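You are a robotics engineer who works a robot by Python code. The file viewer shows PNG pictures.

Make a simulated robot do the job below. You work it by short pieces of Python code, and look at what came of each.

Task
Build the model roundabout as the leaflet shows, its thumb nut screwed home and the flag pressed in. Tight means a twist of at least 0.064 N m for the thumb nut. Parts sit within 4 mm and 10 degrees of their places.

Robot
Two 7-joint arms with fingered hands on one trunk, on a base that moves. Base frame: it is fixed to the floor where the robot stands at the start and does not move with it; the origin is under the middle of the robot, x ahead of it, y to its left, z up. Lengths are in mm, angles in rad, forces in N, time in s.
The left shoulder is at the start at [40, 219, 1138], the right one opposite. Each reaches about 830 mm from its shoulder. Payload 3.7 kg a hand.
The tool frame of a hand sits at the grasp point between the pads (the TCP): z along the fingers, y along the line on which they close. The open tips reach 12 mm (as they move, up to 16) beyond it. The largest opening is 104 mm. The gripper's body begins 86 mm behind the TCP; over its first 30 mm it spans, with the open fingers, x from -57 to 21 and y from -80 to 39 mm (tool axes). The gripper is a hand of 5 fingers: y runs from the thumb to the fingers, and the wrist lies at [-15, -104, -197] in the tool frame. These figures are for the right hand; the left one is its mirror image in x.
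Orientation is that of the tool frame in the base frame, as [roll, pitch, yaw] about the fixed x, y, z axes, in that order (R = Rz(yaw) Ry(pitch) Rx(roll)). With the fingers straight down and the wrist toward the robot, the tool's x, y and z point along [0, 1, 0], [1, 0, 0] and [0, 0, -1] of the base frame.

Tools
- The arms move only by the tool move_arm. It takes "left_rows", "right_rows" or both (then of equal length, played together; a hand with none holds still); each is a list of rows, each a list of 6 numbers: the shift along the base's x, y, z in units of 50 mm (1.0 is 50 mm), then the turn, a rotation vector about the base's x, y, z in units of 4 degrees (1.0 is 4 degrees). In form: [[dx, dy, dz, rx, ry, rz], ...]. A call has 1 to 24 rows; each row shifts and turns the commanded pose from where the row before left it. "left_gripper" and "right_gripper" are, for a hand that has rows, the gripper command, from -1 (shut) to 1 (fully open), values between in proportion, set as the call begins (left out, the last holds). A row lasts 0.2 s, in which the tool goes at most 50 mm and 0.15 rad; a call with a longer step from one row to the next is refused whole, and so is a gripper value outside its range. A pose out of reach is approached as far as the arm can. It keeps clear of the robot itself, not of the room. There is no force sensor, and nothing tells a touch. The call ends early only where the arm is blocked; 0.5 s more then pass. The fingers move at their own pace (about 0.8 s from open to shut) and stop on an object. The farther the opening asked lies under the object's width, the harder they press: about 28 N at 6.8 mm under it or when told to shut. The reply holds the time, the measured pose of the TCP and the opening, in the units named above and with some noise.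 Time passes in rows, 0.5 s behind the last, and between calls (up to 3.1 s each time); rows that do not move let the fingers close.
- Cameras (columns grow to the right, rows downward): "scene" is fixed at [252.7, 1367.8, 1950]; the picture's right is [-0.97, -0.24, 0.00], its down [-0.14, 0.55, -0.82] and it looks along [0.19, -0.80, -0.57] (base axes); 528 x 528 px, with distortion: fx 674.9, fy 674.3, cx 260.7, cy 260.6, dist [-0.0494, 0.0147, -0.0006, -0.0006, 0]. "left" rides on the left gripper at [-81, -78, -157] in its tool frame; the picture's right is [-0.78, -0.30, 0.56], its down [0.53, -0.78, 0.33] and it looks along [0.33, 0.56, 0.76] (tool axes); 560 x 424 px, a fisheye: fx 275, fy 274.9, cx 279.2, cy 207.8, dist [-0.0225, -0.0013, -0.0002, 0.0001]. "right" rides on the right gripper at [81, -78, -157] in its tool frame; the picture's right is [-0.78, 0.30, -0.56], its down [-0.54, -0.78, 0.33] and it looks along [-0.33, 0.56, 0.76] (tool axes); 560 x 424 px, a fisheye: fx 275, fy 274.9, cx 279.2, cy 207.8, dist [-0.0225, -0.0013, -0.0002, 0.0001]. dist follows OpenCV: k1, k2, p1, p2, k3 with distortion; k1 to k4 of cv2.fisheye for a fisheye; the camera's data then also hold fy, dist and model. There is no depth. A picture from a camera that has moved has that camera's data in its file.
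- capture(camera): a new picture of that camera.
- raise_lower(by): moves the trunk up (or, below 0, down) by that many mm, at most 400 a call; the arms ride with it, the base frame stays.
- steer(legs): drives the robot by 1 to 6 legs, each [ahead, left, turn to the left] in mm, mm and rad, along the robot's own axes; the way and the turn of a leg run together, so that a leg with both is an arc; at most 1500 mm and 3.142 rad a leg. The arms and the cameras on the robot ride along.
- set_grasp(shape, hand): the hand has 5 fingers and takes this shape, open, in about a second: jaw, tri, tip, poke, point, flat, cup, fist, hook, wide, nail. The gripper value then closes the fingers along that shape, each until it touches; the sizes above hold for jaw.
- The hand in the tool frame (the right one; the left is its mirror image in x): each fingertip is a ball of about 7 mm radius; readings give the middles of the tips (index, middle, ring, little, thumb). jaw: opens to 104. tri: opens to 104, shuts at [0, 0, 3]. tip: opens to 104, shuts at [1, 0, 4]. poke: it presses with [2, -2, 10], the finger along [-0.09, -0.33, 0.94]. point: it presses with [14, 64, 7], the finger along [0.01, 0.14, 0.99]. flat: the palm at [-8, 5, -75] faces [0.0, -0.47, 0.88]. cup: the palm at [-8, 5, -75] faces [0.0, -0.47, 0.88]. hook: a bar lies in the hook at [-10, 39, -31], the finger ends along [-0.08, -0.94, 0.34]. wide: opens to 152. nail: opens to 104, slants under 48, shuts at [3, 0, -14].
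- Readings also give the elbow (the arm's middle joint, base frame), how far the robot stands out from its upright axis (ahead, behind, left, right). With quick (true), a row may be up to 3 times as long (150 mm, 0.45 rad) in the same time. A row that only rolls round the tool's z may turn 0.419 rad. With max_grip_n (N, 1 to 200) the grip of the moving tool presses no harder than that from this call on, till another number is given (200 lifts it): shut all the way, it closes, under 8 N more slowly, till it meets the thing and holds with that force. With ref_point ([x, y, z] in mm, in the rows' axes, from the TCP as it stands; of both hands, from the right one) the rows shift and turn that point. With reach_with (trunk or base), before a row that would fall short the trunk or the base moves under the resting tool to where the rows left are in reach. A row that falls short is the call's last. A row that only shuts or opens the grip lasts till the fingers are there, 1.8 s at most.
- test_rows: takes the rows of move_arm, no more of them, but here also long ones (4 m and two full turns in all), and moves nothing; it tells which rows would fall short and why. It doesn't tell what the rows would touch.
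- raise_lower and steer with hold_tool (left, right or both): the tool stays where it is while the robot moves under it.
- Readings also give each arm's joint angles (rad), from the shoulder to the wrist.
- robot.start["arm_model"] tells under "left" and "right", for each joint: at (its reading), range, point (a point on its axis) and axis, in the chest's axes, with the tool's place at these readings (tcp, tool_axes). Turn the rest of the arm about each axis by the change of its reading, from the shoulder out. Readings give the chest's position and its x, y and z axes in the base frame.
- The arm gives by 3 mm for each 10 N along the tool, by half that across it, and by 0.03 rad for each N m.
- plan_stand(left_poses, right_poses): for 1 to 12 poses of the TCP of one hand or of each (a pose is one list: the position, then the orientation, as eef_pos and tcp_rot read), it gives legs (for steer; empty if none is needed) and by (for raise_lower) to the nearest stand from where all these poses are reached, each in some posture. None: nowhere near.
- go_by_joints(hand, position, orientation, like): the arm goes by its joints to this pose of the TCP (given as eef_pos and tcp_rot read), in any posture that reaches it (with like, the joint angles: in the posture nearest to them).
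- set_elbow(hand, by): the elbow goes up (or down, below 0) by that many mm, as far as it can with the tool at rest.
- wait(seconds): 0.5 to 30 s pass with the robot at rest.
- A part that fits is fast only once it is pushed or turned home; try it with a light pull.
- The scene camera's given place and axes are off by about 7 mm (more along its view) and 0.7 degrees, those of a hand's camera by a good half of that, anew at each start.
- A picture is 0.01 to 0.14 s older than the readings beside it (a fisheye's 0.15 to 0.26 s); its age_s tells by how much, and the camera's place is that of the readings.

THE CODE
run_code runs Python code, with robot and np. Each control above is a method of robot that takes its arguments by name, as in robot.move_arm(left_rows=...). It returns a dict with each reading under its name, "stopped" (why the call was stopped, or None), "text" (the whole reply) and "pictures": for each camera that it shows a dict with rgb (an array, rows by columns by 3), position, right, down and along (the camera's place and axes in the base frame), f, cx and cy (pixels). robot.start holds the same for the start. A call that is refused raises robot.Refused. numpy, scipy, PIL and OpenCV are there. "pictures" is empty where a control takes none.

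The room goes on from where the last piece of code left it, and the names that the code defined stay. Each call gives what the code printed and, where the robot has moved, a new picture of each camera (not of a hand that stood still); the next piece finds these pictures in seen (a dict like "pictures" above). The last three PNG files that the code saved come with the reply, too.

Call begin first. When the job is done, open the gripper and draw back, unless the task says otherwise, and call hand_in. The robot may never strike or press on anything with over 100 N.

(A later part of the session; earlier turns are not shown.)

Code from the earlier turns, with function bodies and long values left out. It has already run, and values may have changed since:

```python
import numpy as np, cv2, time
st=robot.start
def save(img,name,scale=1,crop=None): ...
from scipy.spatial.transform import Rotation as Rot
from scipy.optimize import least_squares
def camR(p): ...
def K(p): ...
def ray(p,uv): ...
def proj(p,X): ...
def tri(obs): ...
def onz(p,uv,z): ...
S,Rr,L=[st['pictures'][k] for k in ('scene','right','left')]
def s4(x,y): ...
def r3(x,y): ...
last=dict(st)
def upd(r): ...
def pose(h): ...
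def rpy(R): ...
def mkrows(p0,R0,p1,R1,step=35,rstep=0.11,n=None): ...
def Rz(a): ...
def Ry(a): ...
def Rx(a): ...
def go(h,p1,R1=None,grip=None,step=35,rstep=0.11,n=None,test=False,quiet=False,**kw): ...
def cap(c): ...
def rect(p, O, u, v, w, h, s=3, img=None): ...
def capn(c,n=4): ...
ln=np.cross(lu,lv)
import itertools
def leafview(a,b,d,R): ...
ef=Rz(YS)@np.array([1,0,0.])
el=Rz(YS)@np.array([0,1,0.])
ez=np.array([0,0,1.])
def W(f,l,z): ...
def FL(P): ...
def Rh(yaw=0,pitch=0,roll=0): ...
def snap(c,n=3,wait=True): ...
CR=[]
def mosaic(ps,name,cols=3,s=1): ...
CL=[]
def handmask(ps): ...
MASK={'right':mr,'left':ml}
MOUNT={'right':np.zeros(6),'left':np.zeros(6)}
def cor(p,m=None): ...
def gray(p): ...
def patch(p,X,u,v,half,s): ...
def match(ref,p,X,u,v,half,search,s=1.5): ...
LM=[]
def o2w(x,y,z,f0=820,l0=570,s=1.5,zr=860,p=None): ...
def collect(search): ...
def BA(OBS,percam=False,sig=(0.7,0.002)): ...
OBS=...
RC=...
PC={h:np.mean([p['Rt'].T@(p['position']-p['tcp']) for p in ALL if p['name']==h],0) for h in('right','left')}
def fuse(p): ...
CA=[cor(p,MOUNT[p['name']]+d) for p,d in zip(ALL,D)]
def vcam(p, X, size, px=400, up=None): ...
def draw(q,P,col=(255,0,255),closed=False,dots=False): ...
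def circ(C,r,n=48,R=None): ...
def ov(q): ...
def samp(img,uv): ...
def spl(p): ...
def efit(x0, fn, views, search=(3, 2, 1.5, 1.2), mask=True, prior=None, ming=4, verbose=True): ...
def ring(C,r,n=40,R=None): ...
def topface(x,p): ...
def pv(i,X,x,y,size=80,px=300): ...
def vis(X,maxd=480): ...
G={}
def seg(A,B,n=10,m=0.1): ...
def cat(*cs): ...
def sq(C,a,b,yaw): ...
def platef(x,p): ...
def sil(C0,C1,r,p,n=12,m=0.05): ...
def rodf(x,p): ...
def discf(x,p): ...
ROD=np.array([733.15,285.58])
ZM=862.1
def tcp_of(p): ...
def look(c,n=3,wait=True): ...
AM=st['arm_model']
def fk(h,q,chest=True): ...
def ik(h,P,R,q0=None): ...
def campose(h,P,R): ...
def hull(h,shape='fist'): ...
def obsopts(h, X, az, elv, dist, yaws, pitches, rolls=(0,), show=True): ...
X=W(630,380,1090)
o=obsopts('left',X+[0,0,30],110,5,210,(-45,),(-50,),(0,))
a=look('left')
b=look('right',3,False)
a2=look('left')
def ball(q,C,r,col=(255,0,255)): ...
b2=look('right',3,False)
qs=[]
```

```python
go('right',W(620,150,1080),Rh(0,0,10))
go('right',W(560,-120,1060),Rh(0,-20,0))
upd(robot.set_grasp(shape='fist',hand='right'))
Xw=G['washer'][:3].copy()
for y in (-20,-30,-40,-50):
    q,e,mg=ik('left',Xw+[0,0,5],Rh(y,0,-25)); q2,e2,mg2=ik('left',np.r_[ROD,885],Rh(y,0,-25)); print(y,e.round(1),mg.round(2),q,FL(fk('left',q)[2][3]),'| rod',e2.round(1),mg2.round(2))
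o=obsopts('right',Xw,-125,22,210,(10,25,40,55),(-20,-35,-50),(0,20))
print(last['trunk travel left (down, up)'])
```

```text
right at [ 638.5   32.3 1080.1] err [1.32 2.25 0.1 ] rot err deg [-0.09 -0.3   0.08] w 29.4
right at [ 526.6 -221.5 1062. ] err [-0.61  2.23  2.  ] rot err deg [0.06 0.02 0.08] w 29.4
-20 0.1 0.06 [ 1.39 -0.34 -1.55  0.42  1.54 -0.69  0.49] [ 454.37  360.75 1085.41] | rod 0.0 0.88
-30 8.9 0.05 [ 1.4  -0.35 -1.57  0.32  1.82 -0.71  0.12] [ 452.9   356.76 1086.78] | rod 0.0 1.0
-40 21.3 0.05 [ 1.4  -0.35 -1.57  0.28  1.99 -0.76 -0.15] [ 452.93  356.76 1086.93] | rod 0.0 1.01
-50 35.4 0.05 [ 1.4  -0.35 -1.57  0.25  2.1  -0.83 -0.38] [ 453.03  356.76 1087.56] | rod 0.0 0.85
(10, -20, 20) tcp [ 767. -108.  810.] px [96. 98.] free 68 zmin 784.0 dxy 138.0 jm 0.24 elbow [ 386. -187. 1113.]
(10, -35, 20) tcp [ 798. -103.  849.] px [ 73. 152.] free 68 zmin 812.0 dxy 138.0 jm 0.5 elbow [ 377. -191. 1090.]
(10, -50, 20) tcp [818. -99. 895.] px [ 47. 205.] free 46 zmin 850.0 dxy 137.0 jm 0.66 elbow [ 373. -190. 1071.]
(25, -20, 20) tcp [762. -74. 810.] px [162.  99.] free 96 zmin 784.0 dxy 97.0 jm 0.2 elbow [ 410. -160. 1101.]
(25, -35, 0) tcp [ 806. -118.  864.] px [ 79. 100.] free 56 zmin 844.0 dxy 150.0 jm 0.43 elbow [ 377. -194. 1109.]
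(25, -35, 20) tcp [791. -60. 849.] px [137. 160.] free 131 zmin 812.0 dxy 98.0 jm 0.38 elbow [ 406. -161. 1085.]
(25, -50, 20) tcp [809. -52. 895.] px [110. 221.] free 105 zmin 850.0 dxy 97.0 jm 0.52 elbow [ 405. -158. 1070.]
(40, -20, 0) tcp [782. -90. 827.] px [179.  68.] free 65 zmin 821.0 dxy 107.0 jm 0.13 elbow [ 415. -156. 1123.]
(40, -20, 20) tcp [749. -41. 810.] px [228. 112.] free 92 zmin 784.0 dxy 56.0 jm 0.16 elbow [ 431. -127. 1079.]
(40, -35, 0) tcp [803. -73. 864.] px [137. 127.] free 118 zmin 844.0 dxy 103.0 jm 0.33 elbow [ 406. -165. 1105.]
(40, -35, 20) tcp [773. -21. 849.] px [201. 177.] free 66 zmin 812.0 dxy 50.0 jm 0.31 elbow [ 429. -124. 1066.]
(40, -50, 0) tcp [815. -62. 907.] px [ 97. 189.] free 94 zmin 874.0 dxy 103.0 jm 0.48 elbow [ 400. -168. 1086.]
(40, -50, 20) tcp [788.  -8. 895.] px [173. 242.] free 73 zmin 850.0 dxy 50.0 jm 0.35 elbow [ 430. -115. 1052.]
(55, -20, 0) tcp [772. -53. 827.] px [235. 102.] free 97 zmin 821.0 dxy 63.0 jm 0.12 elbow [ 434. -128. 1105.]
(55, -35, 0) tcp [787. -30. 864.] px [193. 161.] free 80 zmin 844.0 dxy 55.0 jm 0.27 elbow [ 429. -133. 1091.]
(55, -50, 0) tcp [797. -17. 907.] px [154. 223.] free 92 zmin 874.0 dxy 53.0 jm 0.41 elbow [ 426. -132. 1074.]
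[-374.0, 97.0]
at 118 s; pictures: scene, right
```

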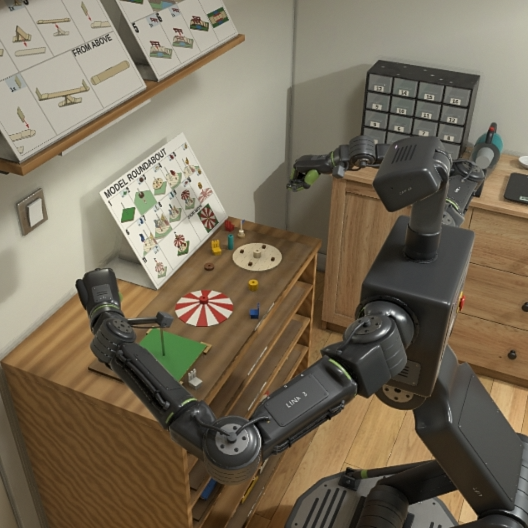

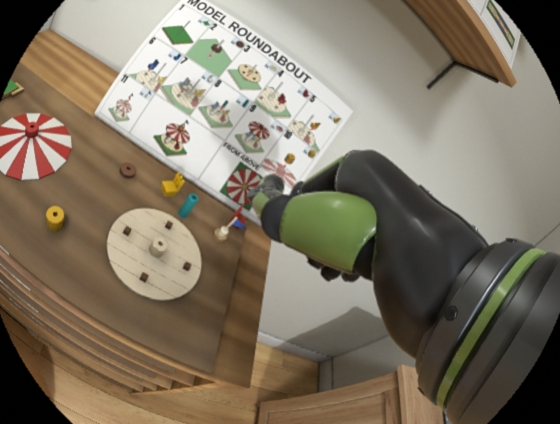

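```python
for y in (-10,0,10,20):
    q,e,mg=ik('left',Xw+[0,0,5],Rh(y,0,-25)); q2,e2,mg2=ik('left',np.r_[ROD,885],Rh(y,0,-25)); print(y,e.round(1),mg.round(2),q,FL(fk('left',q)[2][3]),'| rod',e2.round(1),mg2.round(2))
o=obsopts('right',Xw,-135,25,260,(10,25,40),(-50,-60),(0,15))
Rw=Rh(0,0,-25)
print(robot.plan_stand(left_poses=[list(Xw+[0,0,5])+list(rpy(Rw)),list(Xw+[0,0,80])+list(rpy(Rw)),list(np.r_[ROD,1010])+list(rpy(Rw))])['text'])
```

```text
-10 0.1 0.12 [ 1.38 -0.29 -1.55  0.6   1.2  -0.73  0.96] [ 459.71  376.25 1081.49] | rod 0.0 0.78
0 0.1 0.11 [ 1.37 -0.29 -1.54  0.68  0.95 -0.82  1.3 ] [ 458.63  375.03 1078.18] | rod 0.0 0.69
10 0.1 0.07 [ 1.37 -0.33 -1.54  0.69  0.81 -0.93  1.55] [ 454.12  363.66 1077.71] | rod 0.0 0.62
20 57.6 0.05 [ 0.78 -0.35 -0.84  1.09  2.81  1.12 -1.62] [382.57 361.   939.01] | rod 0.0 0.57
(10, -50, 15) tcp [ 764. -122.  928.] px [ 67. 216.] free 65 zmin 886.0 dxy 148.0 jm 0.56 elbow [ 301. -241. 1087.]
(10, -60, 15) tcp [ 770. -121.  960.] px [ 47. 254.] free 46 zmin 914.0 dxy 148.0 jm 0.45 elbow [ 298. -238. 1069.]
(25, -50, 0) tcp [ 767. -118.  938.] px [ 72. 193.] free 70 zmin 906.0 dxy 137.0 jm 0.52 elbow [ 306. -240. 1100.]
(25, -50, 15) tcp [759. -73. 928.] px [128. 237.] free 113 zmin 886.0 dxy 98.0 jm 0.5 elbow [ 338. -224. 1107.]
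(25, -60, 0) tcp [ 771. -116.  968.] px [ 48. 235.] free 46 zmin 929.0 dxy 138.0 jm 0.41 elbow [ 301. -239. 1081.]
(25, -60, 15) tcp [765. -71. 960.] px [108. 279.] free 98 zmin 914.0 dxy 98.0 jm 0.58 elbow [ 336. -223. 1095.]
(40, -50, 0) tcp [760. -69. 938.] px [128. 225.] free 116 zmin 906.0 dxy 87.0 jm 0.43 elbow [ 341. -222. 1118.]
(40, -50, 15) tcp [742. -28. 928.] px [189. 262.] free 66 zmin 886.0 dxy 53.0 jm 0.38 elbow [ 367. -203. 1112.]
(40, -60, 0) tcp [764. -66. 968.] px [105. 268.] free 98 zmin 929.0 dxy 88.0 jm 0.52 elbow [ 338. -223. 1103.]
(40, -60, 15) tcp [746. -24. 960.] px [169. 305.] free 103 zmin 914.0 dxy 54.0 jm 0.47 elbow [ 366. -203. 1101.]
legs: [[75.0, -75.0, 0.0]]
by: 0.0
at 118 s; pictures: scene
```

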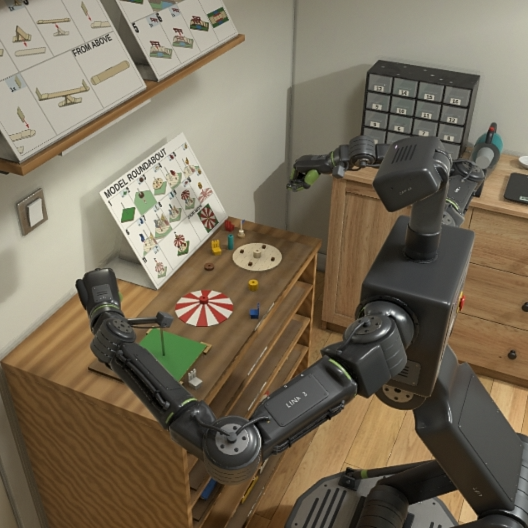

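```python
go('left',W(640,480,1090),Rh(-10,-10,-10))
upd(robot.set_grasp(shape='tip',hand='left'))
upd(robot.steer(legs=[[30,-110,0]]))
print(last['robot x, y, heading'])
def gw(w): return float(np.clip(w/49.0-1,-1,1))
Rw=Rh(-5,0,-25)
go('left',W(700,200,1060),Rw,grip=gw(42))
go('left',Xw+[0,0,75],Rw)
print(last['left_fingertips'],last['left_joint angles'])
o=obsopts('right',Xw,-137,27,270,(32,),(-58,),(0,))
go('right',W(600,-160,1060),Rh(10,-40,0))
go('right',o[0][3],o[0][4])
a=look('left'); b=look('right',3,False)
```

```text
left at [ 722.1  350.4 1090.1] err [2.88 0.08 0.1 ] rot err deg [-0.09 -0.35  0.38] w 0.0
[182.3, 122.4, -0.181]
left at [ 721.5   64.6 1057.8] err [-3.69  0.58 -2.2 ] rot err deg [ 0.15 -0.18  0.05] w 44.2
left at [746.8 -92.8 949.9] err [ 5.97 -0.77  4.66] rot err deg [-0.18 -0.09 -0.13] w 43.7
[[-0.2, 30.2, 3.3], [8.6, -3.7, -46.3], [25.2, -7.0, -55.8], [35.5, -8.1, -62.3], [-0.4, -30.5, 2.4]] [1.618, 0.182, -1.67, 1.33, 1.152, -0.864, 1.395]
(32, -58, 0) tcp [760. -90. 975.] px [ 83. 255.] free 79 zmin 937.0 dxy 110.0 jm 0.35 elbow [ 311. -339. 1016.]
right at [ 558.3 -267.9 1060.8] err [-0.62  2.67  0.8 ] rot err deg [ 0.17 -0.09 -0.35] w 0.0
right at [ 606.  -258.3 1037.6] err [-122.79  -26.09   63.01] rot err deg [ -2.12  13.06 -15.64] w 0.0
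at 130 s; pictures: scene, right, left
```

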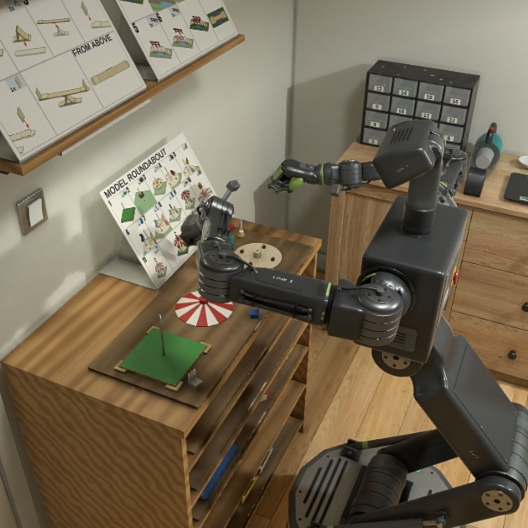

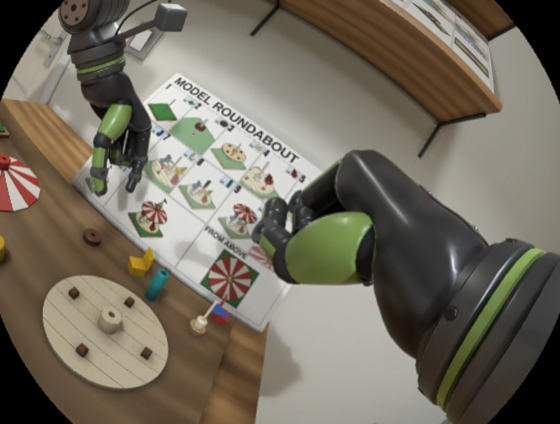

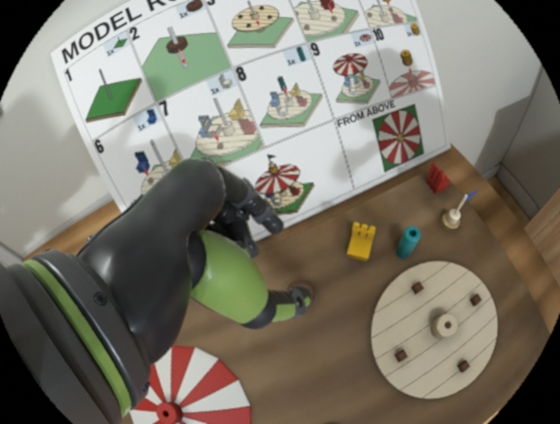

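```python
print(last['text'])
go('right',o[0][3],o[0][4],test=True)
class Short(Exception): pass
def go(h,p1,R1=None,grip=None,step=35,rstep=0.11,n=None,test=False,quiet=False,tol=10,**kw):
    p0,R0=pose(h); p1=np.array(p1,float)
    if R1 is None: R1=R0
    rows=mkrows(p0,R0,p1,R1,step,rstep,n)
    rr=robot.test_rows(**{h+'_rows':rows if len(rows)<=24 else [list(np.array(rows[0])*len(rows)/24)]*24})
    if test: print(rr['text']); return rr
    if 'every row is in reach' not in rr['text']: print(rr['text']); raise Short('not in reach')
    for i in range(0,len(rows),24):
        a={h+'_rows':rows[i:i+24]}
        if grip is not None: a[h+'_gripper']=float(grip)
        r=upd(robot.move_arm(**a,**kw))
        if r.get('stopped'): print(r['text']); raise Short('stopped')
    p,R=pose(h)
    if not quiet: print(h,'at',FL(p).round(1),'err',(p-p1).round(1),'rot err',np.degrees(Rot.from_matrix(R@R1.T).as_rotvec()).round(1),'w',last[h+'_grip_width'])
    if np.linalg.norm(p-p1)>tol: print(r['text']); raise Short('short')
    return r
```

```text
taken
right hand would fall short: row 1, 2, 3, 4, 5 (row 1: joint 3, 5 at its end (1 is at the shoulder); short by 20.0 mm and 0.052 rad; another posture of the arm reaches the last pose; with reach_with the robot looks for a place from which the rows are in reach)
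right fingertips at the last pose, as now bent (base frame): [[676.0, -248.0, 1000.0], [682.0, -261.0, 999.0], [683.0, -277.0, 1000.0], [683.0, -291.0, 1002.0], [714.0, -218.0, 999.0]]
at 130 s; pictures: scene
```

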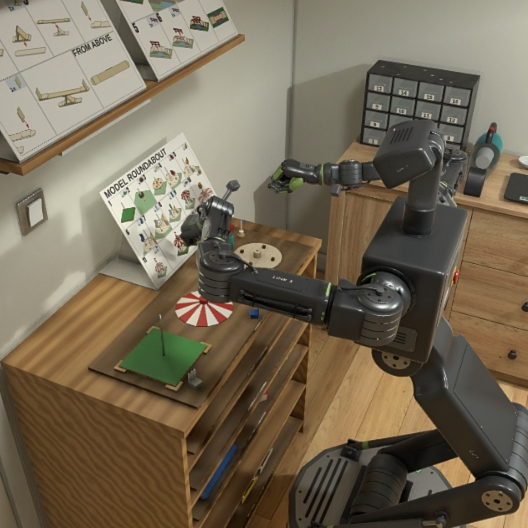

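```python
for k in ('right_joint angles','left_joint angles','right_elbow','left_elbow','chest position','chest axes','trunk travel left (down, up)'): print(k,last[k])
for p in CR: print(p['q'])
for p in CL: print(p['q'])
def iks(h,P,R,n=14,seed=0):
    rg=np.array(AM[h]['range']); rs=np.random.RandomState(seed); out=[]
    for i in range(n):
        q0=np.array([1.2,0.4,-1.0,1.5,0,0,0])+rs.uniform(-1,1,7)*[.6,.5,.9,.4,2.6,1.8,2.8]
        q,e,mg=ik(h,P,R,q0)
        if e<1:
            q,e,mg=ik(h,P,R,q); out.append((mg,q))
    out.sort(key=lambda t:-t[0]); return out
for mg,q in iks('right',o[0][3],o[0][4]): print(mg.round(2),q,FL(fk('right',q)[2][3]))
```

```text
right_joint angles [2.292, 1.665, -2.33, 2.309, -2.833, 0.419, -1.913]
left_joint angles [1.639, 0.178, -1.674, 1.328, 1.175, -0.867, 1.391]
right_elbow [125.9, -409.8, 1100.1]
left_elbow [583.4, 306.4, 1141.5]
chest position [186.7, 120.9, 1122.8]
chest axes [[0.9835, -0.1812, -0.0017], [0.1812, 0.9835, 0.0019], [0.0013, -0.0022, 1.0]]
trunk travel left (down, up) [-360.0, 111.0]
[ 1.78  0.91 -1.44  1.93 -1.9   1.46 -2.12]
[ 1.73  0.62 -1.57  1.79 -2.25  1.66 -1.58]
[ 1.82  0.31 -1.74  1.77 -2.39  1.77 -1.32]
[ 1.85  0.82 -1.75  1.93 -2.4   0.99 -1.86]
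[ 1.91  0.53 -1.69  1.54 -1.65  0.89 -2.63]
[ 1.97  0.92 -1.83  2.1  -2.14  0.92 -2.35]
[ 1.93  1.46 -1.83  2.02 -1.66  0.71 -2.63]
[ 1.96  1.16 -1.84  1.79 -2.04  1.22 -2.07]
[ 1.99  1.   -1.96  2.06 -2.17  1.79 -1.53]
[ 2.    1.33 -1.94  2.49 -2.73  1.32 -1.6 ]
[ 1.52  0.72 -1.06  1.89  1.1  -1.72  1.  ]
[ 1.51  0.47 -1.14  1.72  0.88 -1.51  0.92]
[ 1.48  0.37 -1.14  1.58  0.96 -1.22  0.63]
[ 1.38  0.39 -1.14  1.76  0.97 -1.07  0.54]
[ 1.74  0.02 -1.49  1.56  0.9  -1.94  1.45]
[ 1.45  0.72 -1.13  1.57  1.74 -0.86 -0.1 ]
[ 1.61  0.61 -1.41  2.23  0.6  -1.57  1.16]
[ 1.61  0.78 -1.25  1.55  1.08 -1.52  0.87]
[ 1.44  1.01 -1.09  1.46  1.77 -1.22 -0.04]
[ 1.61  0.81 -1.33  2.23  0.82 -1.92  1.6 ]
[ 1.42  1.41 -1.31  2.48  0.63 -1.    1.16]
0.8 [ 0.53  1.02 -0.59  1.71 -0.35  0.13  1.46] [ 305.26 -327.13  978.03]
0.8 [ 0.54  1.03 -0.62  1.71 -0.22  0.12  1.34] [ 305.87 -329.07  982.06]
0.8 [ 0.66  1.09 -0.8   1.71  0.58  0.14  0.61] [ 310.25 -338.82 1006.1 ]
0.8 [ 0.85  1.16 -1.07  1.71  1.07  0.22  0.2 ] [ 317.07 -346.6  1034.75]
0.8 [ 0.99  1.18 -1.26  1.71  1.23  0.28  0.1 ] [ 321.8  -349.33 1051.49]
0.8 [ 0.34  0.44  0.12  1.71  1.46 -0.72 -0.85] [ 316.54 -199.63  859.9 ]
0.61 [ 0.4   0.21  0.33  1.71  1.3  -0.97 -0.91] [ 338.04 -135.42  845.54]
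0.38 [ 0.69  1.11 -0.84  1.71 -2.45 -0.15 -2.62] [ 311.24 -340.39 1010.83]
0.38 [ 0.69  1.11 -0.84  1.71 -2.45 -0.15 -2.62] [ 311.24 -340.39 1010.83]
0.38 [ 0.69  1.11 -0.84  1.71 -2.45 -0.15 -2.63] [ 311.24 -340.4  1010.86]
0.38 [ 0.69  1.11 -0.85  1.71 -2.45 -0.15 -2.63] [ 311.26 -340.43 1010.93]
at 130 s; pictures: none, as the robot has not moved
```

```python
c1,e=tri([(S,(331,173)),(Rr,(373,342))]); print('cab corner',c1,FL(c1),e)
print(FL(onz(S,[(331,173),(528,216),(364,143),(458,162)],c1[2])))
print('shelf',FL(tri([(S,(244,38)),(Rr,(521,101))])[0]))
go('right',W(560,-200,1150),Rh(5,-40,0),test=True)
for mg,q in iks('right',W(560,-200,1150),Rh(5,-40,0)): print(mg.round(2),q,FL(fk('right',q)[2][3]))
```

```text
cab corner [ 535.62 -921.69  761.04] [ 700.25 -803.77  761.04] [0.13 0.16]
[[  701.02  -804.27   761.04]
 [  -23.15  -789.71   761.04]
 [  667.43 -1114.42   761.04]
 [  278.4  -1103.3    761.04]]
shelf [ 822.91 -323.55 1391.78]
every row is in reach
right fingertips at the last pose, as now bent (base frame): [[470.0, -294.0, 1190.0], [468.0, -309.0, 1189.0], [462.0, -323.0, 1192.0], [457.0, -336.0, 1195.0], [514.0, -285.0, 1175.0]]
0.1 [ 1.17  2.01 -0.78  2.42 -1.99  0.56 -2.27] [  94.62 -358.26 1183.62]
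0.1 [ 1.12  2.03 -0.75  2.42 -2.    0.53 -2.25] [  91.85 -355.45 1191.76]
0.1 [ 1.06  2.07 -0.72  2.42 -2.03  0.49 -2.21] [  88.25 -351.06 1203.46]
0.1 [ 1.64  1.89 -1.12  2.42  1.2  -0.77  0.73] [ 120.4  -372.28 1125.99]
0.1 [ 1.47  1.92 -0.99  2.42  1.19 -0.71  0.77] [ 111.61 -369.23 1142.92]
0.1 [ 1.08  2.06 -0.73  2.42  1.12 -0.5   0.92] [  89.2  -352.42 1199.84]
0.1 [-0.37  1.25  1.1   2.42 -1.95  1.11 -2.58] [ 181.55 -371.42 1042.16]
0.1 [ 0.1   1.12  0.77  2.42  1.16 -1.32  0.47] [ 229.29 -355.69  998.81]
0.1 [ 0.09  1.12  0.77  2.42  1.16 -1.32  0.47] [ 228.45 -356.04  999.45]
0.1 [ 0.06  1.14  0.8   2.42  1.17 -1.3   0.48] [ 223.56 -358.05 1003.24]
0.1 [ 0.03  1.15  0.81  2.42  1.17 -1.28  0.49] [ 220.09 -359.42 1006.01]
at 130 s; pictures: scene
```

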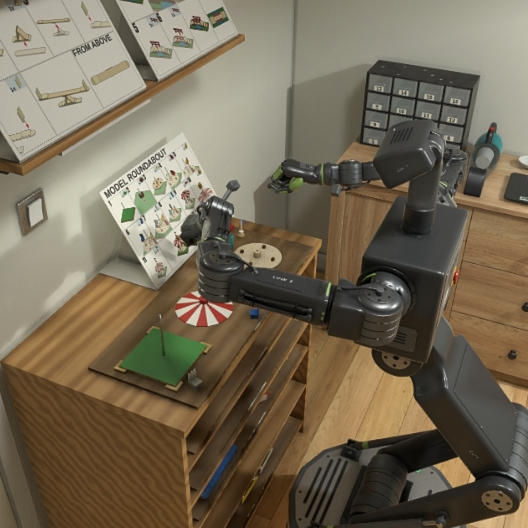

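```python
Pf=W(620,-270,1150); Rf=Rh(0,-35,0)
go('right',Pf,Rf)
q=np.array(last['right_joint angles']); print(q)
q0=np.array([1.2,1.5,-1.0,q[3],1.2,-0.8,0.7]); qq,e,mg=ik('right',Pf,Rf,q0); print(qq,e,mg)
r=upd(robot.go_by_joints(hand='right',position=list(map(float,Pf)),orientation=list(map(float,rpy(Rf))),like=list(map(float,qq))))
print(last['right_joint angles'],last['right_elbow'],FL(pose('right')[0]),FL(pose('left')[0]))
go('right',W(690,-140,1030),Rh(20,-50,0),test=True)
```

```text
right at [ 620.  -273.3 1148.5] err [-0.7 -3.2 -1.5] rot err [-0.1  0.4  0.3] w 0.0
[ 2.27  1.72 -1.71  2.11 -1.9   0.95 -2.65]
[ 1.33  1.75 -0.89  2.1   1.26 -0.79  0.58] 0.002261128267209037 0.40874877551706756
[1.614, 1.758, -1.192, 2.133, 1.218, -0.785, 0.574] [89.5, -401.0, 1146.0] [ 618.46 -270.23 1149.9 ] [751.38  49.58 950.4 ]
every row is in reach
right fingertips at the last pose, as now bent (base frame): [[604.0, -269.0, 1063.0], [606.0, -284.0, 1061.0], [604.0, -300.0, 1063.0], [601.0, -313.0, 1065.0], [646.0, -248.0, 1055.0]]
at 136 s; pictures: scene, right
```

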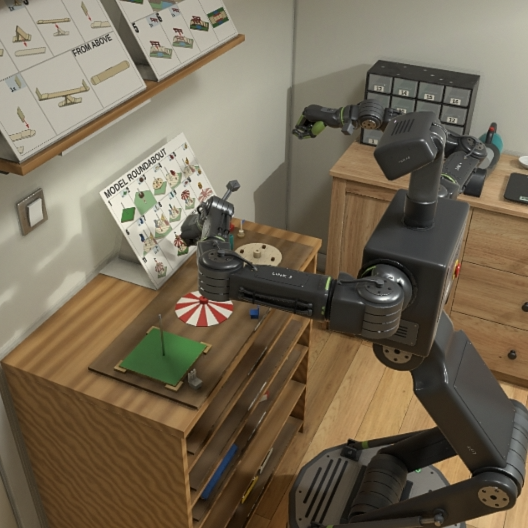

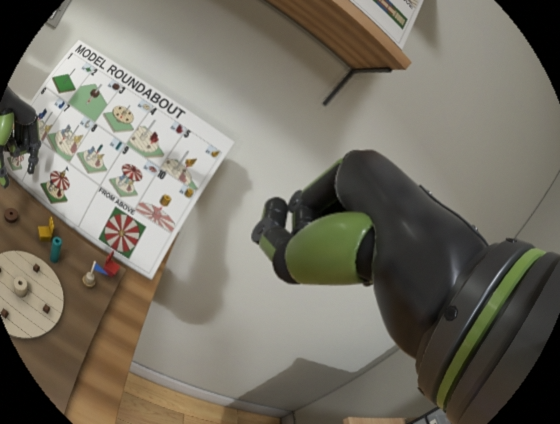

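```python
o=obsopts('right',Xw,-137,33,280,(30,),(-45,),(0,))
go('right',W(690,-160,1040),Rh(20,-42,0))
go('right',o[0][3],o[0][4]); print(last['right_joint angles'],last['right_elbow'])
good=set(j for i,j,_ in OBS)
LEAF=[l for j,l in enumerate(LM) if l['kind']=='leaf' and j in good]
PLC=sq(G['plate'][:3],G['plate'][3],G['plate'][3],G['plate'][4])
def loc(p,useplate=True,verbose=True):
    h=p['name']; raw=p.get('raw',p); d=np.zeros(6)
    for it,search in enumerate((6,2.5)):
        c=cor(raw,MOUNT[h]+d); Xs=[];U=[]
        for lm in LEAF:
            dd=c['position']-lm['X']; ci=abs(dd@ln)/np.linalg.norm(dd)
            if np.linalg.norm(dd)/ci>1000: continue
            m=match(CA[6],c,lm['X'],lm['u'],lm['v'],lm['half'],search)
            if m and m[1]>0.85: Xs.append(lm['X']); U.append(m[0])
        Pe=np.zeros((0,3)); 
        if useplate and np.linalg.norm(c['position']-G['plate'][:3])<450:
            P,T,_=cat(*[seg(PLC[i],PLC[(i+1)%4],24,0.03) for i in range(4)])
            uv=proj(c,P); t=proj(c,P+.05*T)-uv; t/=np.linalg.norm(t,axis=1)[:,None]; n=np.c_[-t[:,1],t[:,0]]
            ins=proj(c,P+3*np.cross(ez,T))-uv; n*=np.sign((ins*n).sum(1))[:,None]
            sel=(uv[:,0]>5)&(uv[:,0]<554)&(uv[:,1]>5)&(uv[:,1]<418); sel&=MASK[h][np.clip(uv[:,1].astype(int),0,423),np.clip(uv[:,0].astype(int),0,559)]>0
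            sr=4 if it==0 else 2; s=np.arange(-sr-.3,sr+.31,.1); pr=samp(spl(c),uv[:,None]+s[None,:,None]*n[:,None])
            gr=pr[...,1]-pr[...,0]; g=(gr[:,6:]-gr[:,:-6])/.6; k=g.argmax(1); sel&=(k>0)&(k<g.shape[1]-1)&(g.max(1)>12)&(gr[:,-1]>25)
            Pe=P[sel]; tg=(uv+s[3:-3][k][:,None]*n)[sel]; ne=n[sel]
        def f(d):
            c=cor(raw,MOUNT[h]+d); o=[d/np.repeat((0.7,0.0012),3)*0.15]
            if Xs: o.append((proj(c,Xs)-U).ravel()*0.7)
            if len(Pe): o.append(((proj(c,Pe)-tg)*ne).sum(1)*0.5)
            return np.concatenate(o)
        so=least_squares(f,d,loss='soft_l1',f_scale=0.3,x_scale=np.repeat((1,.002),3)); d=so.x
    if verbose: print('  loc',h,'leaf',len(Xs),'edge',len(Pe),'d',(camR(raw)@d[:3]).round(2),np.degrees(camR(raw)@d[3:]).round(2),'mad',np.median(abs(so.fun[6:])).round(2) if len(so.fun)>6 else None)
    return cor(raw,MOUNT[h]+d)
def both(n=3,lc=True):
    a=look('left',n); b=look('right',n,False)
    return (loc(a),loc(b)) if lc else (a,b)
a,b=both()
P,R=tcp_of(a); print(P-Xw,P-pose('left')[0])
def showtips(q,pic,h=None,idx=(0,4)):
    h=pic['name']; P,R=tcp_of(pic)
    for i in idx: ball(q,P+R@last[h+'_fingertips'][i],7)
qs=[vcam(b,Xw+[0,0,40],150,600),vcam(a,Xw,150,600,up=ef)]
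for q in qs: showtips(q,a); draw(q,circ(Xw,14),(0,255,255),True)
mosaic([ov(q) for q in qs],'a.png',2)
```

```text
(30, -45, 0) tcp [757. -97. 966.] px [ 94. 224.] free 91 zmin 937.0 dxy 114.0 jm 0.77 elbow [ 320. -350. 1065.]
right at [ 691.6 -160.2 1040.9] err [ 1.5 -0.5  0.9] rot err [-0.2 -0.1 -0.3] w 0.0
right at [757.5 -99.4 964.6] err [-0.  -2.2 -1.1] rot err [ 0.1  0.2 -0. ] w 0.0
[1.025, 1.199, -1.23, 1.758, 0.087, -0.026, 1.267] [247.3, -406.6, 1074.7]
  loc left leaf 25 edge 0 d [-0.16  0.3   0.62] [-0.   -0.02  0.03] mad 0.05
  loc right leaf 33 edge 0 d [-0.28  0.11  0.29] [0.04 0.01 0.  ] mad 0.02
[ 6.78 -0.38 79.52] [0.01 0.59 0.15]
at 140 s; pictures: scene, right, a.png
```

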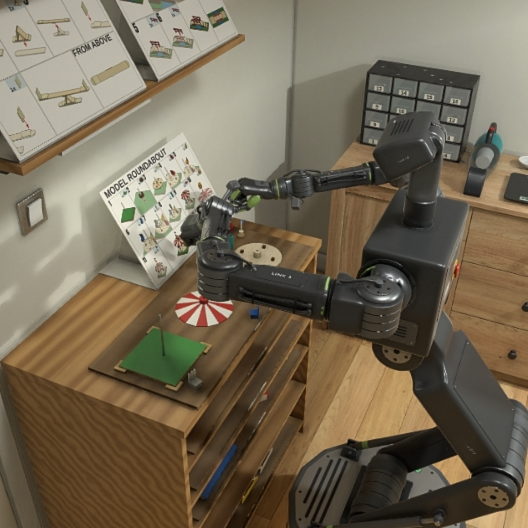

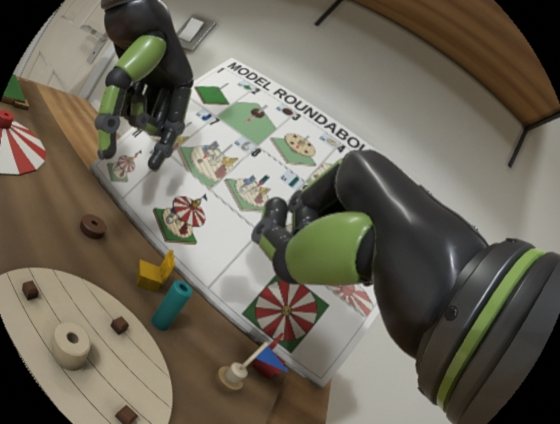

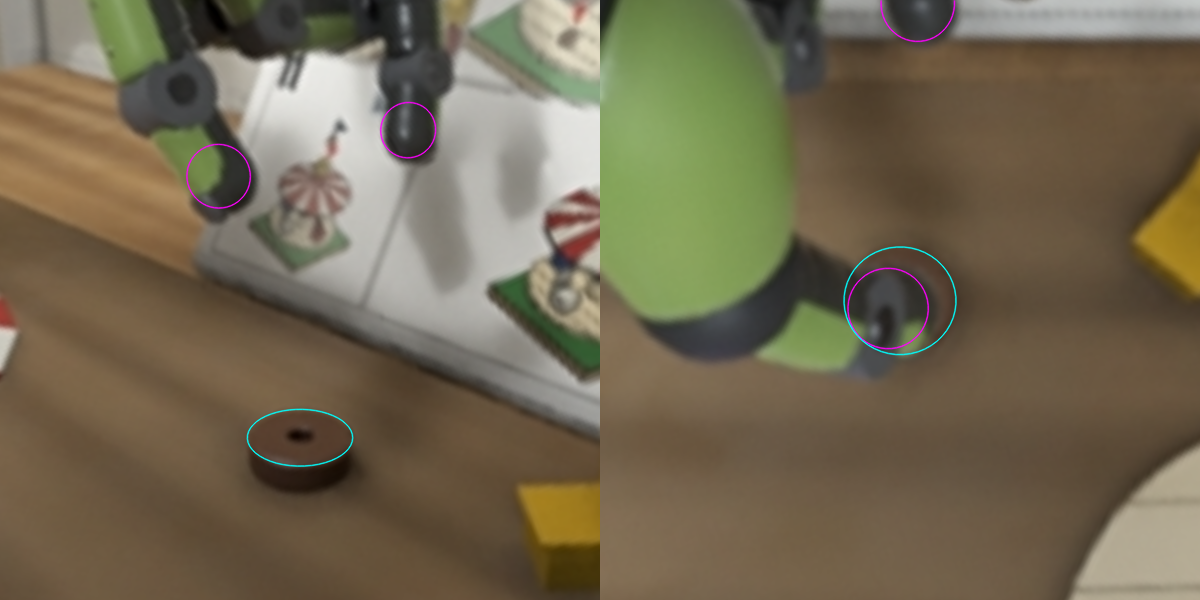

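```python
def nudge(h,dp,dR=None,n=None,grip=None,step=20,rstep=0.08,ref=None,hold=0,**kw):
    dp=np.array(dp,float); rv=np.zeros(3) if dR is None else Rot.from_matrix(dR).as_rotvec()
    if n is None: n=max(1,int(np.ceil(max(np.linalg.norm(dp)/step,np.linalg.norm(rv)/rstep))))
    rows=[list(map(float,np.r_[dp/n/50,np.degrees(rv)/n/4]))]*n+[[0.]*6]*hold
    for i in range(0,len(rows),24):
        a={h+'_rows':rows[i:i+24]}
        if grip is not None: a[h+'_gripper']=float(grip)
        if ref is not None: a['ref_point']=list(map(float,ref))
        r=upd(robot.move_arm(**a,**kw))
        if r.get('stopped') or 'short' in r['text']: print(r['text']); raise Short('stopped/short')
    return r
def servo(h,pt_tool,target,Rgoal,pic,**kw):
    P,R=tcp_of(pic); Pg=np.array(target)-Rgoal@pt_tool
    print('  move',(Pg-P).round(2),np.degrees(Rot.from_matrix(Rgoal@R.T).as_rotvec()).round(2))
    return nudge(h,Pg-P,Rgoal@R.T,**kw)
PIN=np.array([-0.3,-0.2,3.3])
servo('left',PIN,np.r_[Xw[:2],ZM+9.5+25],Rw,a)
a=loc(look('left'))
servo('left',PIN,np.r_[Xw[:2],ZM+9.5+5],Rw,a,step=8)
a,b=both()
P,R=tcp_of(a); print(P+R@PIN-np.r_[Xw[:2],ZM])
qs=[vcam(b,Xw+[0,0,15],110,600),vcam(a,Xw,110,600,up=ef)]
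for q in qs: showtips(q,a); draw(q,circ(Xw,14),(0,255,255),True)
mosaic([ov(q) for q in qs],'a.png',2)
```

```text
move [ -6.13   1.93 -50.29] [ 0.12  0.17 -0.04]
  loc left leaf 21 edge 0 d [-0.45  0.44  0.81] [-0.03  0.01  0.02] mad 0.06
  move [  1.67  -1.2  -17.9 ] [ 0.09 -0.34 -0.  ]
  loc left leaf 17 edge 0 d [-0.22  0.65  0.69] [ 0.04 -0.03  0.02] mad 0.08
  loc right leaf 34 edge 0 d [-0.34  1.16  0.16] [ 0.05 -0.02  0.04] mad 0.02
[-1.79  0.35 13.74]
at 143 s; pictures: scene, left, a.png
```

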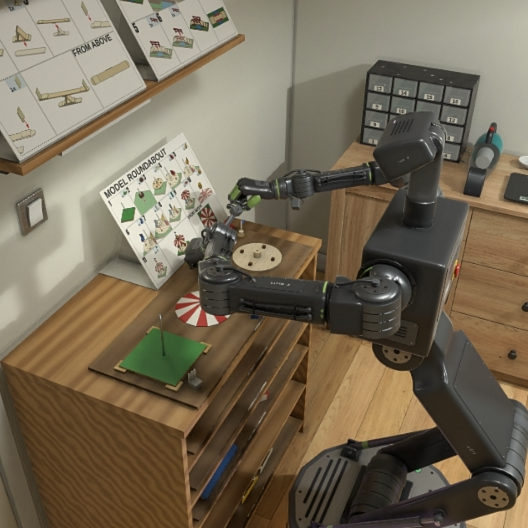

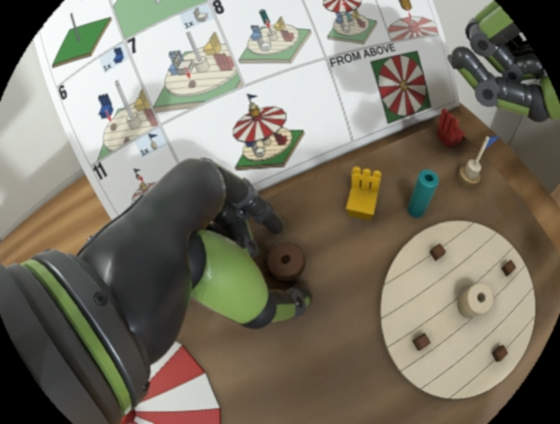

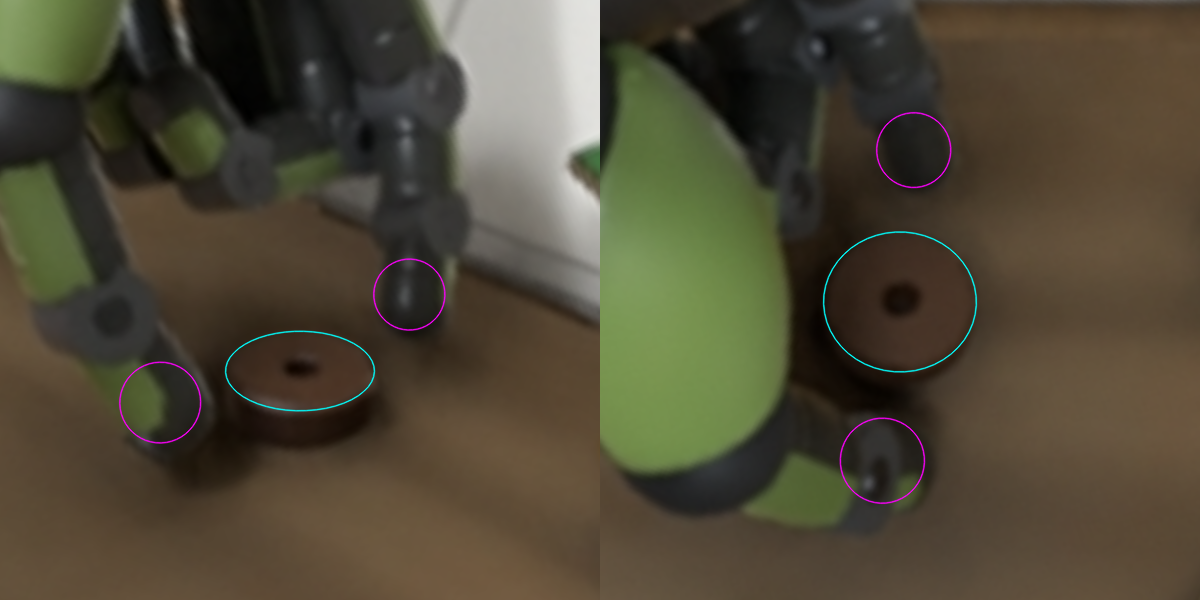

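```python
def meas(h,pt=np.zeros(3),n=2):
    p=loc(look(h,n),verbose=False); P,R=tcp_of(p); return P+R@pt,R,p
X0,R0,_=meas('left',PIN); Xp=X0
for d in ([0,0,0],[1,0,0],[1,0,0],[1,0,0],[-1,0,0],[-1,0,0],[0,1,0],[0,1,0],[0,-1,0],[0,-1,0],[0,0,1],[0,0,1],[0,0,-1],[0,0,-1],[0,0,0]):
    nudge('left',d,n=1); X,R,p=meas('left',PIN)
    print(d,'got',(X-Xp).round(2),'total',(X-X0).round(2),'rot',np.degrees(Rot.from_matrix(R@R0.T).as_rotvec()).round(2),'read',(pose('left')[0]+R@PIN-X).round(1),last['chest position']); Xp=X
```

```text
[0, 0, 0] got [-0.03  0.05  0.04] total [-0.03  0.05  0.04] rot [0.01 0.03 0.01] read [-0.3 -0.8 -0. ] [188.3, 120.5, 1140.7]
[1, 0, 0] got [ 1.47  0.12 -0.22] total [ 1.44  0.16 -0.17] rot [ 0.02  0.08 -0.03] read [ 0.4 -2.1 -0.9] [188.3, 120.5, 1140.7]
[1, 0, 0] got [ 1.39 -0.39  0.33] total [ 2.83 -0.23  0.15] rot [0.05 0.05 0.01] read [-0.8 -1.2  0.2] [188.3, 120.5, 1140.7]
[1, 0, 0] got [ 0.75 -0.25  0.45] total [ 3.58 -0.48  0.6 ] rot [ 0.01 -0.03  0.01] read [ 0.4 -1.2 -0.3] [188.3, 120.5, 1140.7]
[-1, 0, 0] got [-1.54 -0.62 -0.11] total [ 2.04 -1.1   0.49] rot [ 0.    0.06 -0.04] read [ 0.6 -1.1 -0.5] [188.3, 120.5, 1140.7]
[-1, 0, 0] got [0.07 0.04 0.09] total [ 2.11 -1.05  0.58] rot [ 0.    0.06 -0.03] read [ 0.7 -1.1 -0.5] [188.3, 120.5, 1140.7]
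[0, 1, 0] got [-0.45  0.55  0.37] total [ 1.66 -0.51  0.95] rot [-0.   -0.01 -0.06] read [-0.6 -0.9 -0.6] [188.4, 120.5, 1140.7]
[0, 1, 0] got [-0.18  0.84 -0.78] total [1.48 0.34 0.16] rot [ 0.01  0.07 -0.01] read [ 0.1 -0.3  0.1] [188.3, 120.5, 1140.7]
[0, -1, 0] got [ 0.77 -0.14 -0.39] total [ 2.25  0.2  -0.23] rot [ 0.02  0.03 -0.02] read [ 0.1  0.2 -0.2] [188.3, 120.5, 1140.7]
[0, -1, 0] got [-0.19 -1.35  0.74] total [ 2.06 -1.15  0.5 ] rot [ 0.01  0.02 -0.07] read [ 0.3 -1.7  0.6] [188.3, 120.5, 1140.7]
[0, 0, 1] got [-0.03  0.06  0.04] total [ 2.03 -1.09  0.55] rot [ 0.02  0.06 -0.06] read [ 0.3 -1.7  0.6] [188.3, 120.5, 1140.7]
[0, 0, 1] got [0.12 0.37 1.69] total [ 2.15 -0.72  2.24] rot [0.03 0.   0.06] read [ 0.3 -0.1 -0.7] [188.4, 120.4, 1140.7]
[0, 0, -1] got [-0.28 -0.51 -1.63] total [ 1.87 -1.23  0.6 ] rot [ 0.    0.02 -0.04] read [-0.6 -1.1 -0.5] [188.3, 120.5, 1140.7]
[0, 0, -1] got [ 0.38  0.69 -0.23] total [ 2.25 -0.54  0.37] rot [ 0.01  0.01 -0.02] read [-0.8 -1.9 -0.9] [188.3, 120.5, 1140.7]
[0, 0, 0] got [-0.32 -0.39 -0.26] total [ 1.93 -0.94  0.11] rot [ 0.01  0.02 -0.03] read [-0.6 -1.7 -0.7] [188.3, 120.5, 1140.7]
at 158 s; pictures: scene
```

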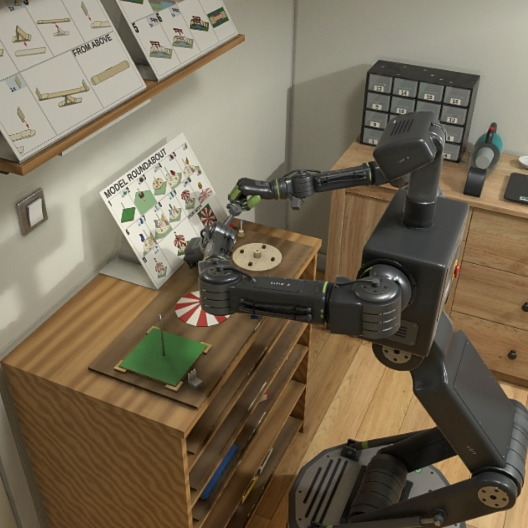

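```python
def track(ref,img,uv,half=14,search=6):
    x,y=int(round(uv[0])),int(round(uv[1]))
    T=ref['rgb'][y-half:y+half+1,x-half:x+half+1].astype(np.float32)
    A=cv2.cvtColor(T,cv2.COLOR_RGB2GRAY); B=cv2.cvtColor(img['rgb'].astype(np.float32),cv2.COLOR_RGB2GRAY)
    c=cv2.matchTemplate(B[y-half-search:y+half+search+1,x-half-search:x+half+search+1],A,cv2.TM_CCOEFF_NORMED); j,i=np.unravel_index(c.argmax(),c.shape)
    M=np.array([[1,0,x-half-search+i],[0,1,y-half-search+j]],np.float32)
    cc,M=cv2.findTransformECC(A,B,M,cv2.MOTION_TRANSLATION,(3,60,1e-5),None,1)
    return M[:,2]-[x-half,y-half]
a0,b0=both(3)
P0,R0=tcp_of(a0); Kn=P0+R0@[0,-38,-14]
def jac(p,X): return np.array([(proj(p,X+e*.1)[0]-proj(p,X)[0])/.1 for e in np.eye(3)]).T
Ja=-jac(a0,Xw); Jb=jac(b0,Kn); ua=proj(a0,Xw+[0,0,-2])[0]; ub=proj(b0,Kn)[0]
cum=np.zeros(3)
for d in ([0,0,0],[.5,0,0],[.5,0,0],[.5,0,0],[.5,0,0],[-.5,0,0],[-.5,0,0],[-.5,0,0],[-.5,0,0],[0,2,0],[0,-2,0],[0,0,3],[0,0,-3],[0,0,3],[0,0,-3],[0,0,0]):
    nudge('left',d,n=1); cum+=d; a,b=both(2,False)
    da=track(a0,a,ua,18); db=track(b0,b,ub,12)
    s,rs,_,_=np.linalg.lstsq(np.r_[Ja,Jb],np.r_[da,db],rcond=None)
    print(d,'cmd',cum,'real',s.round(2),'res',np.sqrt(rs).round(2),'loc',(tcp_of(loc(a,verbose=False))[0]-P0).round(2),'q',last['left_joint angles'])
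```

```text
loc left leaf 17 edge 0 d [-0.5   0.81  1.24] [ 0.01 -0.03  0.03] mad 0.08
  loc right leaf 34 edge 0 d [-0.32  1.14  0.12] [ 0.05 -0.02  0.04] mad 0.03
[0, 0, 0] cmd [0. 0. 0.] real [0.02 0.05 0.04] res [0.03] loc [ 0.04  0.06 -0.02] q [1.471, 0.169, -1.714, 1.314, 0.976, -0.782, 1.475]
[0.5, 0, 0] cmd [0.5 0.  0. ] real [0.04 0.05 0.07] res [0.02] loc [ 0.04  0.06 -0.01] q [1.471, 0.169, -1.714, 1.314, 0.976, -0.782, 1.475]
[0.5, 0, 0] cmd [1. 0. 0.] real [ 0.74 -0.11  0.7 ] res [0.01] loc [ 0.68 -0.15  0.72] q [1.473, 0.169, -1.714, 1.311, 0.979, -0.782, 1.471]
[0.5, 0, 0] cmd [1.5 0.  0. ] real [ 0.64 -0.16  0.64] res [0.] loc [ 0.58 -0.16  0.73] q [1.473, 0.169, -1.714, 1.311, 0.979, -0.782, 1.471]
[0.5, 0, 0] cmd [2. 0. 0.] real [ 1.53 -0.18  0.22] res [0.01] loc [ 1.39 -0.25  0.37] q [1.471, 0.168, -1.714, 1.307, 0.981, -0.78, 1.468]
[-0.5, 0, 0] cmd [1.5 0.  0. ] real [ 1.31 -0.3   0.34] res [0.06] loc [ 1.29 -0.35  0.42] q [1.471, 0.168, -1.714, 1.307, 0.981, -0.78, 1.468]
[-0.5, 0, 0] cmd [1. 0. 0.] real [-0.06 -0.97  0.08] res [0.02] loc [-0.01 -1.02  0.06] q [1.471, 0.166, -1.714, 1.311, 0.977, -0.782, 1.473]
[-0.5, 0, 0] cmd [0.5 0.  0. ] real [ 0.01 -0.96  0.17] res [0.02] loc [ 0.01 -1.    0.14] q [1.471, 0.166, -1.714, 1.311, 0.977, -0.782, 1.473]
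[-0.5, 0, 0] cmd [0. 0. 0.] real [-0.64 -0.43 -0.13] res [0.03] loc [-0.59 -0.46 -0.16] q [1.47, 0.169, -1.714, 1.314, 0.974, -0.784, 1.477]
[0, 2, 0] cmd [0. 2. 0.] real [-0.45  1.27  0.78] res [0.09] loc [-0.15  1.36  0.27] q [1.471, 0.175, -1.712, 1.321, 0.974, -0.784, 1.475]
[0, -2, 0] cmd [0. 0. 0.] real [-0.59 -0.11  0.35] res [0.04] loc [-0.49 -0.16  0.21] q [1.47, 0.169, -1.712, 1.316, 0.974, -0.784, 1.475]
[0, 0, 3] cmd [0. 0. 3.] real [-0.82 -0.45  2.04] res [0.11] loc [-0.79 -0.47  2.08] q [1.473, 0.169, -1.71, 1.318, 0.976, -0.787, 1.475]
[0, 0, -3] cmd [0. 0. 0.] real [-0.62 -0.98 -1.01] res [0.01] loc [-0.65 -0.99 -1.05] q [1.466, 0.168, -1.712, 1.312, 0.972, -0.784, 1.475]
[0, 0, 3] cmd [0. 0. 3.] real [-0.73  0.37  3.06] res [0.14] loc [-0.61  0.27  2.82] q [1.473, 0.173, -1.707, 1.321, 0.976, -0.791, 1.473]
[0, 0, -3] cmd [0. 0. 0.] real [-0.98 -0.03  0.3 ] res [0.1] loc [-1.11 -0.03  0.4 ] q [1.468, 0.171, -1.709, 1.319, 0.97, -0.787, 1.475]
[0, 0, 0] cmd [0. 0. 0.] real [-1.02 -0.06  0.58] res [0.09] loc [-1.07 -0.07  0.57] q [1.468, 0.171, -1.709, 1.319, 0.97, -0.787, 1.475]
at 173 s; pictures: scene
```

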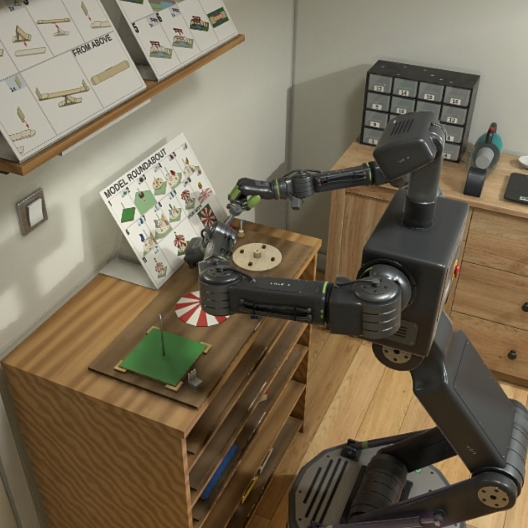

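```python
PIN=np.array([-0.6,0.6,3.3])
a=loc(look('left'))
nudge('left',[0,0,0],grip=gw(36),n=2)
servo('left',PIN,np.r_[Xw[:2],ZM+8.6],Rw,a,step=3)
a,b=both(); P,R=tcp_of(a); print(P+R@PIN-np.r_[Xw[:2],ZM],last['left_grip_width'],last['left_fingertips'])
qs=[vcam(b,Xw,80,480),vcam(a,Xw,80,480,up=ef)]
for q in qs: showtips(q,a); draw(q,circ(Xw,14),(0,255,255),True)
def bright(im,g=0.7): return (255*(im/255.)**g).astype(np.uint8)
mosaic([bright(ov(q)) for q in qs],'a.png',2)
```

```text
loc left leaf 17 edge 0 d [-0.19  0.39  0.58] [-0.01 -0.02  0.03] mad 0.07
  move [ 0.09  1.12 -6.13] [-0.1   0.04  0.03]
  loc left leaf 19 edge 0 d [0.37 0.51 1.25] [ 0.01 -0.05  0.02] mad 0.07
  loc right leaf 35 edge 0 d [-0.38  1.23  0.21] [ 0.06 -0.01  0.03] mad 0.02
[-0.23  0.13  9.18] 37.9 [[-0.1, 26.4, 3.9], [8.6, -3.7, -46.3], [25.2, -7.0, -55.8], [36.4, -8.6, -61.1], [-0.5, -27.0, 2.9]]
at 176 s; pictures: scene, left, a.png
```

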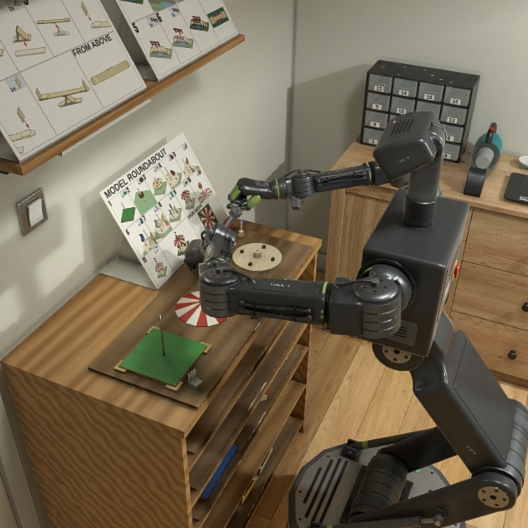

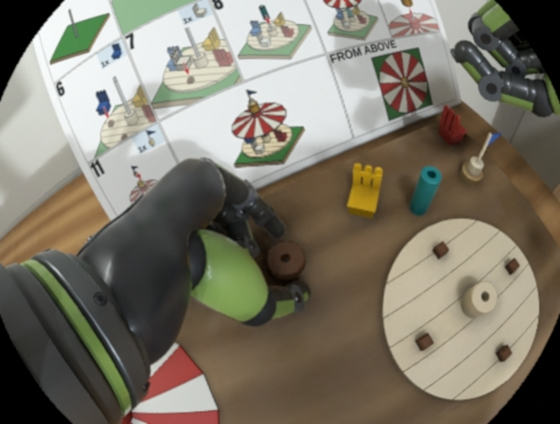

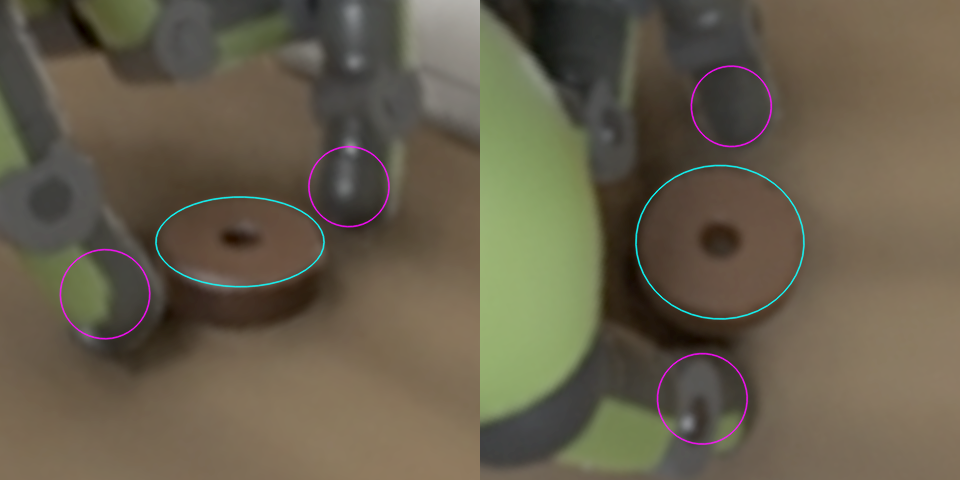

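```python
nudge('left',[0,0,-1.5],n=1)
X,R,a=meas('left',PIN); print(X-np.r_[Xw[:2],ZM])
nudge('left',[0,0,0],n=1,grip=-1,max_grip_n=8)
X,R,a=meas('left',PIN); print(X-np.r_[Xw[:2],ZM],last['left_grip_width'],last['left_fingertips'])
b=loc(look('right'))
qs=[vcam(b,Xw,70,420),vcam(a,Xw,70,420,up=ef)]
nudge('left',[0,0,16],n=3)
a,b=both(); print(last['left_grip_width'])
qs+=[vcam(b,Xw+[0,0,16],70,420),vcam(a,Xw+[0,0,16],70,420,up=ef)]
mosaic([bright(ov(q)) for q in qs],'a.png',2)
```

```text
[-0.67  0.5   8.93]
[-1.17  0.46  8.65] 24.5 [[-0.7, 17.9, 3.9], [9.5, -3.4, -55.6], [25.3, -7.2, -63.3], [35.9, -8.2, -68.7], [-0.7, -19.5, 2.8]]
  loc right leaf 36 edge 0 d [-0.37  1.19  0.22] [0.07 0.   0.03] mad 0.02
  loc left leaf 21 edge 0 d [0.85 0.74 0.74] [-0.   -0.03  0.03] mad 0.07
  loc right leaf 33 edge 0 d [-0.31  1.12  0.12] [ 0.05 -0.02  0.04] mad 0.02
25.1
at 181 s; pictures: scene, left, a.png
```

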